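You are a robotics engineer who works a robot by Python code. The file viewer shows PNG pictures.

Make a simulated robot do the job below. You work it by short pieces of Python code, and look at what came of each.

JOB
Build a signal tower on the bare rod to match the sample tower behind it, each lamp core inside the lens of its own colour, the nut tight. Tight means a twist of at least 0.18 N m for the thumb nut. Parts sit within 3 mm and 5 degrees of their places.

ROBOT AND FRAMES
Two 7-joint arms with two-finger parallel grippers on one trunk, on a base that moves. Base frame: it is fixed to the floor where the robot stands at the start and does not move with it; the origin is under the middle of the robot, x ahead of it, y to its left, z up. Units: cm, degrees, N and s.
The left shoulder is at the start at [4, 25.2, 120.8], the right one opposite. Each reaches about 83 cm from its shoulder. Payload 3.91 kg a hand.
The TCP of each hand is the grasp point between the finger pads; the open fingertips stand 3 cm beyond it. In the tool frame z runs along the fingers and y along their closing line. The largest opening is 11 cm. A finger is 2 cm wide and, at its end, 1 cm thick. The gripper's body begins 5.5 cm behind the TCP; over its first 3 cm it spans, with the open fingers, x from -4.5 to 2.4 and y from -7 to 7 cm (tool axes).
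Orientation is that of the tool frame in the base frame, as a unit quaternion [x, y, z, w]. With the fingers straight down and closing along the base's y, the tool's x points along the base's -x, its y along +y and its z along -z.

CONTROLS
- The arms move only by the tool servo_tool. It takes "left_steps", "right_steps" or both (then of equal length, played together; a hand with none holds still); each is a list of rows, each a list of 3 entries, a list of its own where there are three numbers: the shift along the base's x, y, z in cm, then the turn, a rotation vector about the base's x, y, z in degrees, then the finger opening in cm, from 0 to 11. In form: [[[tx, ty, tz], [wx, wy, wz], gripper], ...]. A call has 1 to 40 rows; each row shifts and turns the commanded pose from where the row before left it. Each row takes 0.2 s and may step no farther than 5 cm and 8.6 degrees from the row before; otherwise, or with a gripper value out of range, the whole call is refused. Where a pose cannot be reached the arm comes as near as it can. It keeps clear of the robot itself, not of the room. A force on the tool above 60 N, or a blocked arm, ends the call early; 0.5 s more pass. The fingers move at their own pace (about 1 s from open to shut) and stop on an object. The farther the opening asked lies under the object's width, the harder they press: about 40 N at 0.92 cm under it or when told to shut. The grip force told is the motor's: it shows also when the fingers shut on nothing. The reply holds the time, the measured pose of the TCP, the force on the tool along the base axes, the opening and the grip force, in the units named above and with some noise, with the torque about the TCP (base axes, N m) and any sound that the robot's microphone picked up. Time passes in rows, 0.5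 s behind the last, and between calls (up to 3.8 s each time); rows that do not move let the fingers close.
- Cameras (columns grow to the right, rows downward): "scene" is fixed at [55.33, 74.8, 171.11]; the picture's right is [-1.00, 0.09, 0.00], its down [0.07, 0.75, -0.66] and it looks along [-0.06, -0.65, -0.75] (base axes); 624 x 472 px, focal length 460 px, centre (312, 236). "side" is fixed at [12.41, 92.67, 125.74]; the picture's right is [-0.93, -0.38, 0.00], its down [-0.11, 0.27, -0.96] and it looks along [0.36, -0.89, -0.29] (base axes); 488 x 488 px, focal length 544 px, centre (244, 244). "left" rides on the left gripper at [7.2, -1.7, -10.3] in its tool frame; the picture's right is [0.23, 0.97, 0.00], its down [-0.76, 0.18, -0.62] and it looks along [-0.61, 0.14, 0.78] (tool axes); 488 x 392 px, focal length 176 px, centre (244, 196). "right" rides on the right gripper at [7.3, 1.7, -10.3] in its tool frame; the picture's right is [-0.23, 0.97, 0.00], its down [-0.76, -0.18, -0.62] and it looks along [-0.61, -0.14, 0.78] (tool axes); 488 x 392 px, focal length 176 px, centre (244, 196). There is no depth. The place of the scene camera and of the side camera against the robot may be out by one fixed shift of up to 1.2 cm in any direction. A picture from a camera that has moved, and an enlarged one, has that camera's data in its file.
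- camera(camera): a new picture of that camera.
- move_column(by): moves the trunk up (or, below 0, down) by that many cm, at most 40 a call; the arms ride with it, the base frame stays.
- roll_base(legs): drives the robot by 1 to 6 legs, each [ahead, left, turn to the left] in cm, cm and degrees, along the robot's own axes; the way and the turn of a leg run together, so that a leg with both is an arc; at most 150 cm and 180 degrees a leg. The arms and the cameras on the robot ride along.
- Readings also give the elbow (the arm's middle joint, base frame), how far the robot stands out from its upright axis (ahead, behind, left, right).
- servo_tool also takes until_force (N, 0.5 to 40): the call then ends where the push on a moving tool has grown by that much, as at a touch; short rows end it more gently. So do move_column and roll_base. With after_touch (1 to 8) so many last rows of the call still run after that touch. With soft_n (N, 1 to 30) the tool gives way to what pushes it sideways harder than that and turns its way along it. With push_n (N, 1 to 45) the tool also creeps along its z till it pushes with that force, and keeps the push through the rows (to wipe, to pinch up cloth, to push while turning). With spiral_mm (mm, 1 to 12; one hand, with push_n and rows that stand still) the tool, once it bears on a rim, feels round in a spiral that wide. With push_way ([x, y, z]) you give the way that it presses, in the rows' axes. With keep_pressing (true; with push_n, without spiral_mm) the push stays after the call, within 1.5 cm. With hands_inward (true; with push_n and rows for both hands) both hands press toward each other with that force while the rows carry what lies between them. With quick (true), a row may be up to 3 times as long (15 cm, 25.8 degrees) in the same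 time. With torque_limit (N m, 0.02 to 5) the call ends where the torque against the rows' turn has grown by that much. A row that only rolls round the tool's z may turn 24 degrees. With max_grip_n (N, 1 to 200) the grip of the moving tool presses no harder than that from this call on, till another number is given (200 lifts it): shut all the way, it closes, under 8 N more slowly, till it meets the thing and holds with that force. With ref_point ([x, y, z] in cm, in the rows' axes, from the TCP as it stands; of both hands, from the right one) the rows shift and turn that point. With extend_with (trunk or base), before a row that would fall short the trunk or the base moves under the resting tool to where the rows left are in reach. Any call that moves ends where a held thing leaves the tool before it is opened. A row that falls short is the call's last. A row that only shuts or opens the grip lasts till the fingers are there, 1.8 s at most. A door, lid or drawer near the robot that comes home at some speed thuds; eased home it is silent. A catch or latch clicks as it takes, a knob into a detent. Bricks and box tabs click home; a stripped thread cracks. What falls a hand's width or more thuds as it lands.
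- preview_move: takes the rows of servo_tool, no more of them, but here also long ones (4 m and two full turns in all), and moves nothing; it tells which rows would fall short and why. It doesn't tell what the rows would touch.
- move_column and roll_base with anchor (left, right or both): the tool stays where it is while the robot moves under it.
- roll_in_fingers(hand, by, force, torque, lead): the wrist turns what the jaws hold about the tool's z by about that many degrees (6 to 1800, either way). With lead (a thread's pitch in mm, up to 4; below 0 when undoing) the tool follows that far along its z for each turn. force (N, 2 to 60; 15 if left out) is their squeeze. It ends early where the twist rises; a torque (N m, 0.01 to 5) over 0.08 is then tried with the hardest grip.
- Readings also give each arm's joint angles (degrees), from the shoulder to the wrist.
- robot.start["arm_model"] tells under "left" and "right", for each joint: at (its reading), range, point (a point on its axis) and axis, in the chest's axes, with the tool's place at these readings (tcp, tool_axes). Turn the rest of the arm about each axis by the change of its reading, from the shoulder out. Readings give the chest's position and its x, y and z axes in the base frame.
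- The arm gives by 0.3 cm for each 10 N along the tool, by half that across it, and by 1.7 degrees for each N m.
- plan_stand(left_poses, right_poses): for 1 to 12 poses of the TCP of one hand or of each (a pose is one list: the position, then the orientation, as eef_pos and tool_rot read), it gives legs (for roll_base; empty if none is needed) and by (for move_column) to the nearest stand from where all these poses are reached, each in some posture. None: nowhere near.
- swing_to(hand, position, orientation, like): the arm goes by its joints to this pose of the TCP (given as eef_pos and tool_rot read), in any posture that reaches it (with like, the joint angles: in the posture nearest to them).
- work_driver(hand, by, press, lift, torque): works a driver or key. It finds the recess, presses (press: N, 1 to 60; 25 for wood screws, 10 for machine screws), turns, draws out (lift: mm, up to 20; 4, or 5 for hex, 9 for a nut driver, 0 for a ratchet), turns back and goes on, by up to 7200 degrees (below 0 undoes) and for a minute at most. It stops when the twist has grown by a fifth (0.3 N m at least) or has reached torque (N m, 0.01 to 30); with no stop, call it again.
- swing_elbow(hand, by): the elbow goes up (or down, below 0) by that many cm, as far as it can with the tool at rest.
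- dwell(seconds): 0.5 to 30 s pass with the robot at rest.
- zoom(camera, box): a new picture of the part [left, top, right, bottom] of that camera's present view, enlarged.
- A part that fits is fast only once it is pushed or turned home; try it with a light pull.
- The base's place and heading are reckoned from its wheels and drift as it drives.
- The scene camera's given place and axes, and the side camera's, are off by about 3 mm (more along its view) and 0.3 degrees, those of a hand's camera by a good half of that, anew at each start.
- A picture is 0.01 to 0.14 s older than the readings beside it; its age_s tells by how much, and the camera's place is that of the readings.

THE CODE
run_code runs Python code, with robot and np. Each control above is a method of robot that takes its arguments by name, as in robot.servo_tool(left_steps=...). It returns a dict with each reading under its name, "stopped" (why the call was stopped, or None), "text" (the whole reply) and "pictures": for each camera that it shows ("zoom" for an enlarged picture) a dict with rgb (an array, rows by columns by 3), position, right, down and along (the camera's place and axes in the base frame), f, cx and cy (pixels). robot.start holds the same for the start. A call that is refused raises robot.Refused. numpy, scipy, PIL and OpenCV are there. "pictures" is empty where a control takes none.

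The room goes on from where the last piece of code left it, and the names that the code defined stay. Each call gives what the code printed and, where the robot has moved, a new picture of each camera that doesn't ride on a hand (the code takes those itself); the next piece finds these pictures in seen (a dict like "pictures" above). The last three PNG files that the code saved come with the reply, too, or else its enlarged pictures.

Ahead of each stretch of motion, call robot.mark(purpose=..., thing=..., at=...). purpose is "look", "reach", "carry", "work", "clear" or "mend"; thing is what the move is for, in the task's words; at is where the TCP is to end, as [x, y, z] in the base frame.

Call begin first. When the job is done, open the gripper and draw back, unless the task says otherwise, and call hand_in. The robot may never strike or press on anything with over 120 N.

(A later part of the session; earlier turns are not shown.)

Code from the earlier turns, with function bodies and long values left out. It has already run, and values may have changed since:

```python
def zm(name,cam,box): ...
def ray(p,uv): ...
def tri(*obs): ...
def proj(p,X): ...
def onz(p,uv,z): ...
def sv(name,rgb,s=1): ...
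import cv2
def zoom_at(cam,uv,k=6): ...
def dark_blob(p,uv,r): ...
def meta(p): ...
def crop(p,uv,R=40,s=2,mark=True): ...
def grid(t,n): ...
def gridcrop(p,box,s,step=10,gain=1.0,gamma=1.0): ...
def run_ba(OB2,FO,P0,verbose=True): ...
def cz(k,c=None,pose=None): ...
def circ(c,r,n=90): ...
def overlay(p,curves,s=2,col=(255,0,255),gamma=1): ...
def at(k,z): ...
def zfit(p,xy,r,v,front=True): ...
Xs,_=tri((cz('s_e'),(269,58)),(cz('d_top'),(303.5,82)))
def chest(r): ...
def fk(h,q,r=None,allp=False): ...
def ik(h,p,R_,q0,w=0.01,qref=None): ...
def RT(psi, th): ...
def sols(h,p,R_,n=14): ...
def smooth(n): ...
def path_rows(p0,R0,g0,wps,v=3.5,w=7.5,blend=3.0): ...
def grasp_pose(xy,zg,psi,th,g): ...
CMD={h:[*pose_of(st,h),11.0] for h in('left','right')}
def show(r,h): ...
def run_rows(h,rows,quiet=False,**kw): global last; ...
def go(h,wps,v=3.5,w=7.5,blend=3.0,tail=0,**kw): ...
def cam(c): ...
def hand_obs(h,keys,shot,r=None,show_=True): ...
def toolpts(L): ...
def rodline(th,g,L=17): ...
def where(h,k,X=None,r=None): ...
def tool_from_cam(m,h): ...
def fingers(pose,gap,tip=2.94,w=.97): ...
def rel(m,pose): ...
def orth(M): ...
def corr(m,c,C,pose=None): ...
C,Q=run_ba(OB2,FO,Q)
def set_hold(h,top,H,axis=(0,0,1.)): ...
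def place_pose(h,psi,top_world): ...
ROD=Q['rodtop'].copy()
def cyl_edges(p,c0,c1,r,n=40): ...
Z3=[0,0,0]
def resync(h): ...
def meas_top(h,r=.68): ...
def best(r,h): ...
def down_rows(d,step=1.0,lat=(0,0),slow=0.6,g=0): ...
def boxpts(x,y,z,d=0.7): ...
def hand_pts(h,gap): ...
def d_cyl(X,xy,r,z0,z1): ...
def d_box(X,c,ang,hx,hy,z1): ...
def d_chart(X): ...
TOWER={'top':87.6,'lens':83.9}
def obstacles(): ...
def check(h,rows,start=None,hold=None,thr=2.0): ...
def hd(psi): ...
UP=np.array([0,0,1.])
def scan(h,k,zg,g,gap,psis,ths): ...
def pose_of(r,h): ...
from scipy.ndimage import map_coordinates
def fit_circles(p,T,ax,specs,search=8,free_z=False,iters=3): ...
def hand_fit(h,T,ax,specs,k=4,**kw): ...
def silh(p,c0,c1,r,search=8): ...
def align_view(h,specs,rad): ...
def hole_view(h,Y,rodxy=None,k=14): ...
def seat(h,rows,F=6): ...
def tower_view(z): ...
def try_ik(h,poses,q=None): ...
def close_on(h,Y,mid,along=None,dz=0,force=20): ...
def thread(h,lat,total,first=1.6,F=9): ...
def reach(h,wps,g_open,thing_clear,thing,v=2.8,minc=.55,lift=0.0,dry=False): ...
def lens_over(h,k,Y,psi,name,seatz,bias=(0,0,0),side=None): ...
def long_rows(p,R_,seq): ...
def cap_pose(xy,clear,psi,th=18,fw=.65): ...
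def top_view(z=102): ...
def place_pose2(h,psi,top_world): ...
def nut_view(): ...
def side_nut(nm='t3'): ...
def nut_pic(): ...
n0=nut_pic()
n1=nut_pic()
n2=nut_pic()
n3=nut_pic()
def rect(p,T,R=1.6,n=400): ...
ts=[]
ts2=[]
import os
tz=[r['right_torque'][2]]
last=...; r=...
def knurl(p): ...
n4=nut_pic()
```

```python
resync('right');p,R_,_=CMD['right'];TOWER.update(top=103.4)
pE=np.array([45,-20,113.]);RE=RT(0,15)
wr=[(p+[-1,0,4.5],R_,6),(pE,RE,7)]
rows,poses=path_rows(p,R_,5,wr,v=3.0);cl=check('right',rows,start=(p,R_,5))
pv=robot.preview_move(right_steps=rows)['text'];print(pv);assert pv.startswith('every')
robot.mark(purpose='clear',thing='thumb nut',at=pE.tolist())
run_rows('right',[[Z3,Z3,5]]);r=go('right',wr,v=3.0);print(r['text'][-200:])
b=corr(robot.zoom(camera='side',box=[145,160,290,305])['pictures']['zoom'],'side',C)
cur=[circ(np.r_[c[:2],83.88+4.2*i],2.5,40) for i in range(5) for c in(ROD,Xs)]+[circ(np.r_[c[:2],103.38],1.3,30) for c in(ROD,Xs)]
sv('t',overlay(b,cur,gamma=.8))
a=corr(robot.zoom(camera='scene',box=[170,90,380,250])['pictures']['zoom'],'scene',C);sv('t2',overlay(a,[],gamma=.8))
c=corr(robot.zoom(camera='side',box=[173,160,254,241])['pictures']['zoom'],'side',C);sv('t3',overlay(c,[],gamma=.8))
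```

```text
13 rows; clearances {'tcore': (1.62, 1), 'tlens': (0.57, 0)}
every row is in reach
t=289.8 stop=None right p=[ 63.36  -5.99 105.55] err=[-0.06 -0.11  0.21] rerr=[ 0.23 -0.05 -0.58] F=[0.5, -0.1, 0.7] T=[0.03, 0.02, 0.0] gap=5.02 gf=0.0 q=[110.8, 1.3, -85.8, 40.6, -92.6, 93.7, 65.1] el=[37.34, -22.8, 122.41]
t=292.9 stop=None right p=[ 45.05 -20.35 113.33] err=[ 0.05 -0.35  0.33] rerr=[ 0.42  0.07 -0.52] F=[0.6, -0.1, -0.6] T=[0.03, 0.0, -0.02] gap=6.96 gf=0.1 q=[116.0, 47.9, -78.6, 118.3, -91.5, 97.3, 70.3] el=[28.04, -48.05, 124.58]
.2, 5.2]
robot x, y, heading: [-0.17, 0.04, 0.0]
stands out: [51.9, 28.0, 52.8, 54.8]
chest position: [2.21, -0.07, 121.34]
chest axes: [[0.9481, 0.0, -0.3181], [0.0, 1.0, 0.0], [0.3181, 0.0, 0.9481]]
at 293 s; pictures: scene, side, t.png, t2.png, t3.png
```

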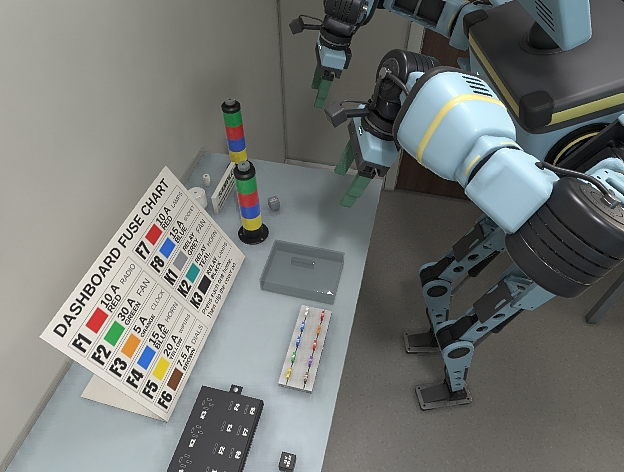

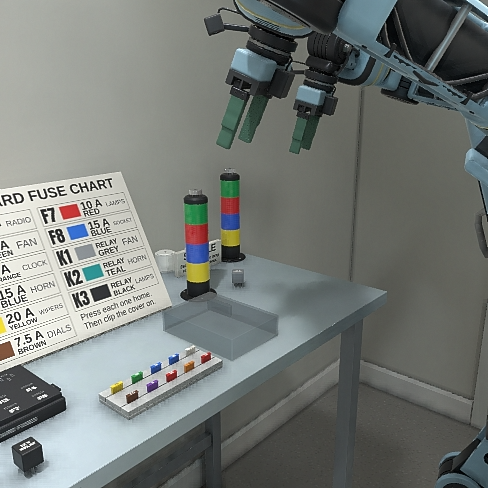

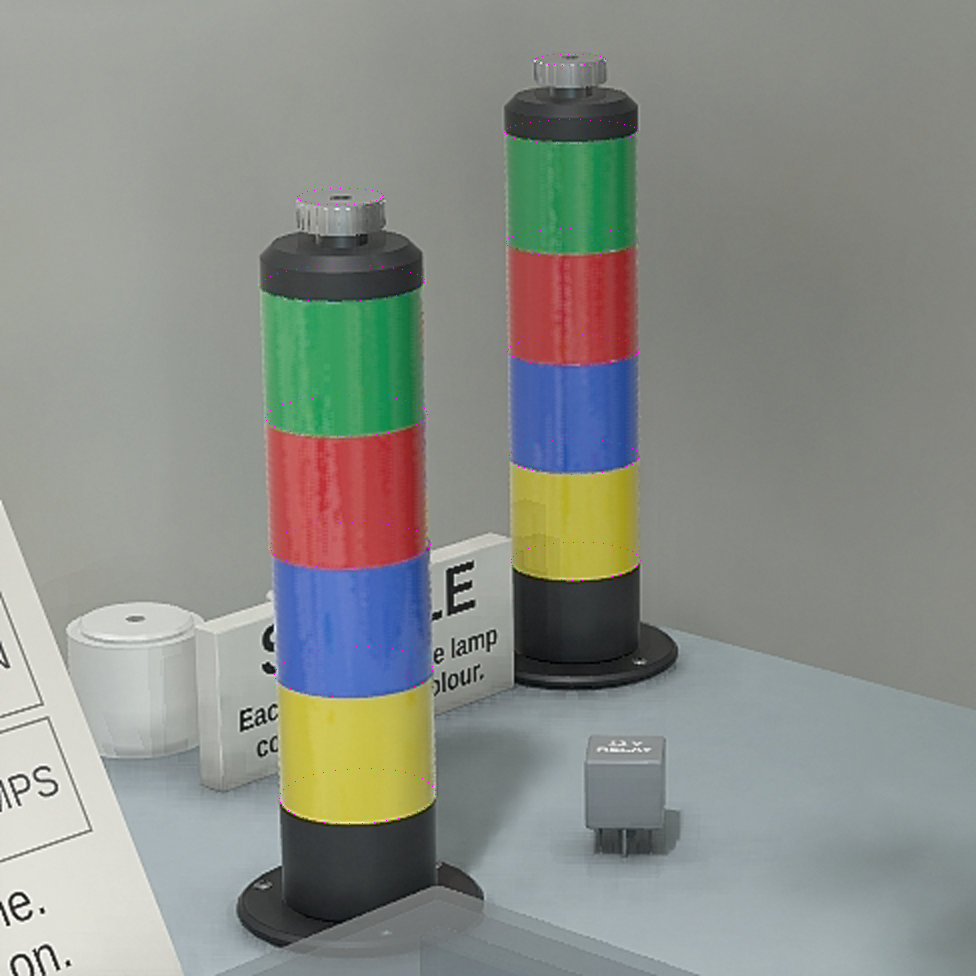

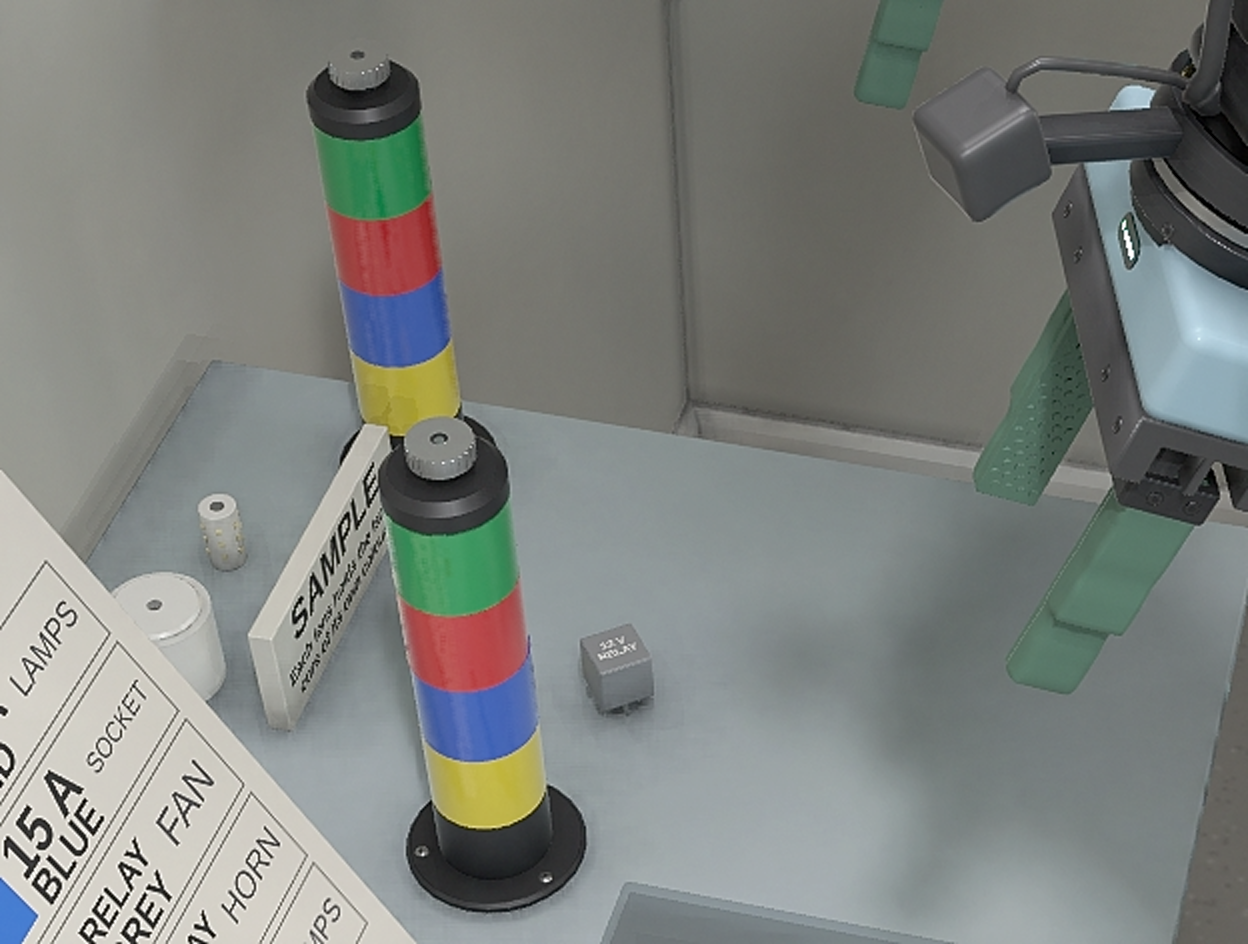

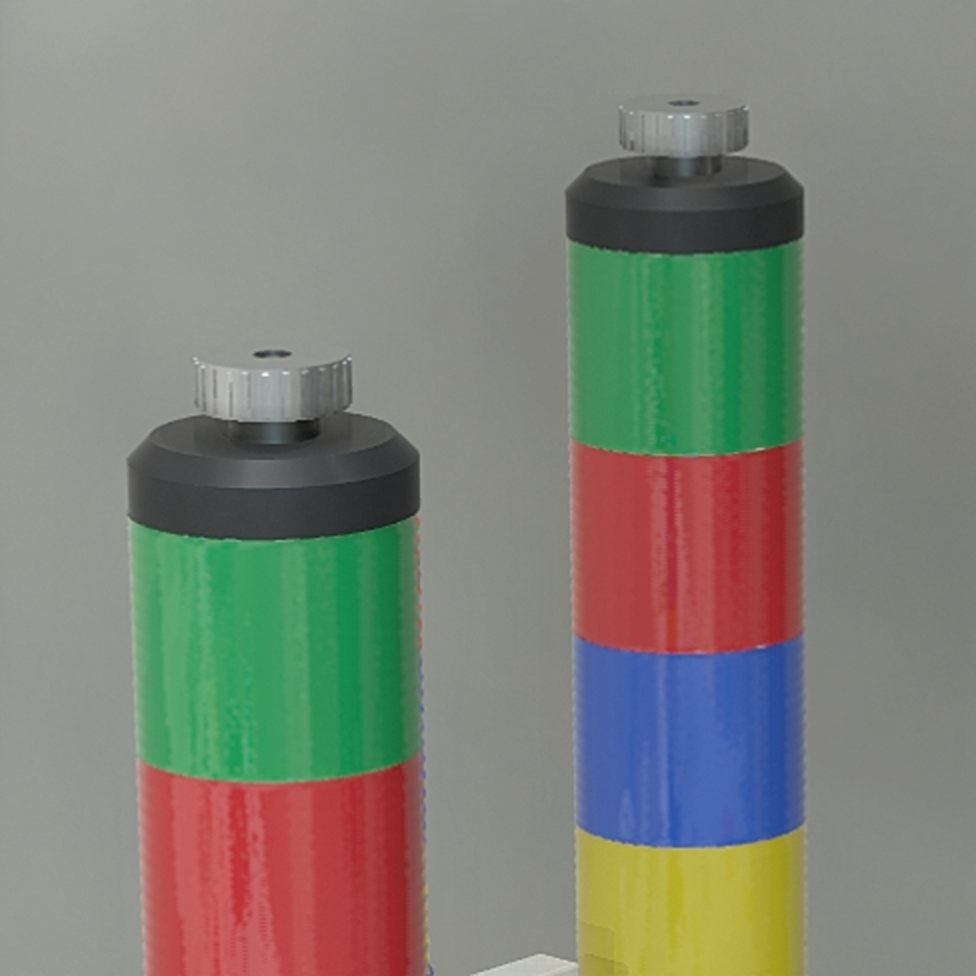

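Request:
hand_in()

```text
Handed in.
```

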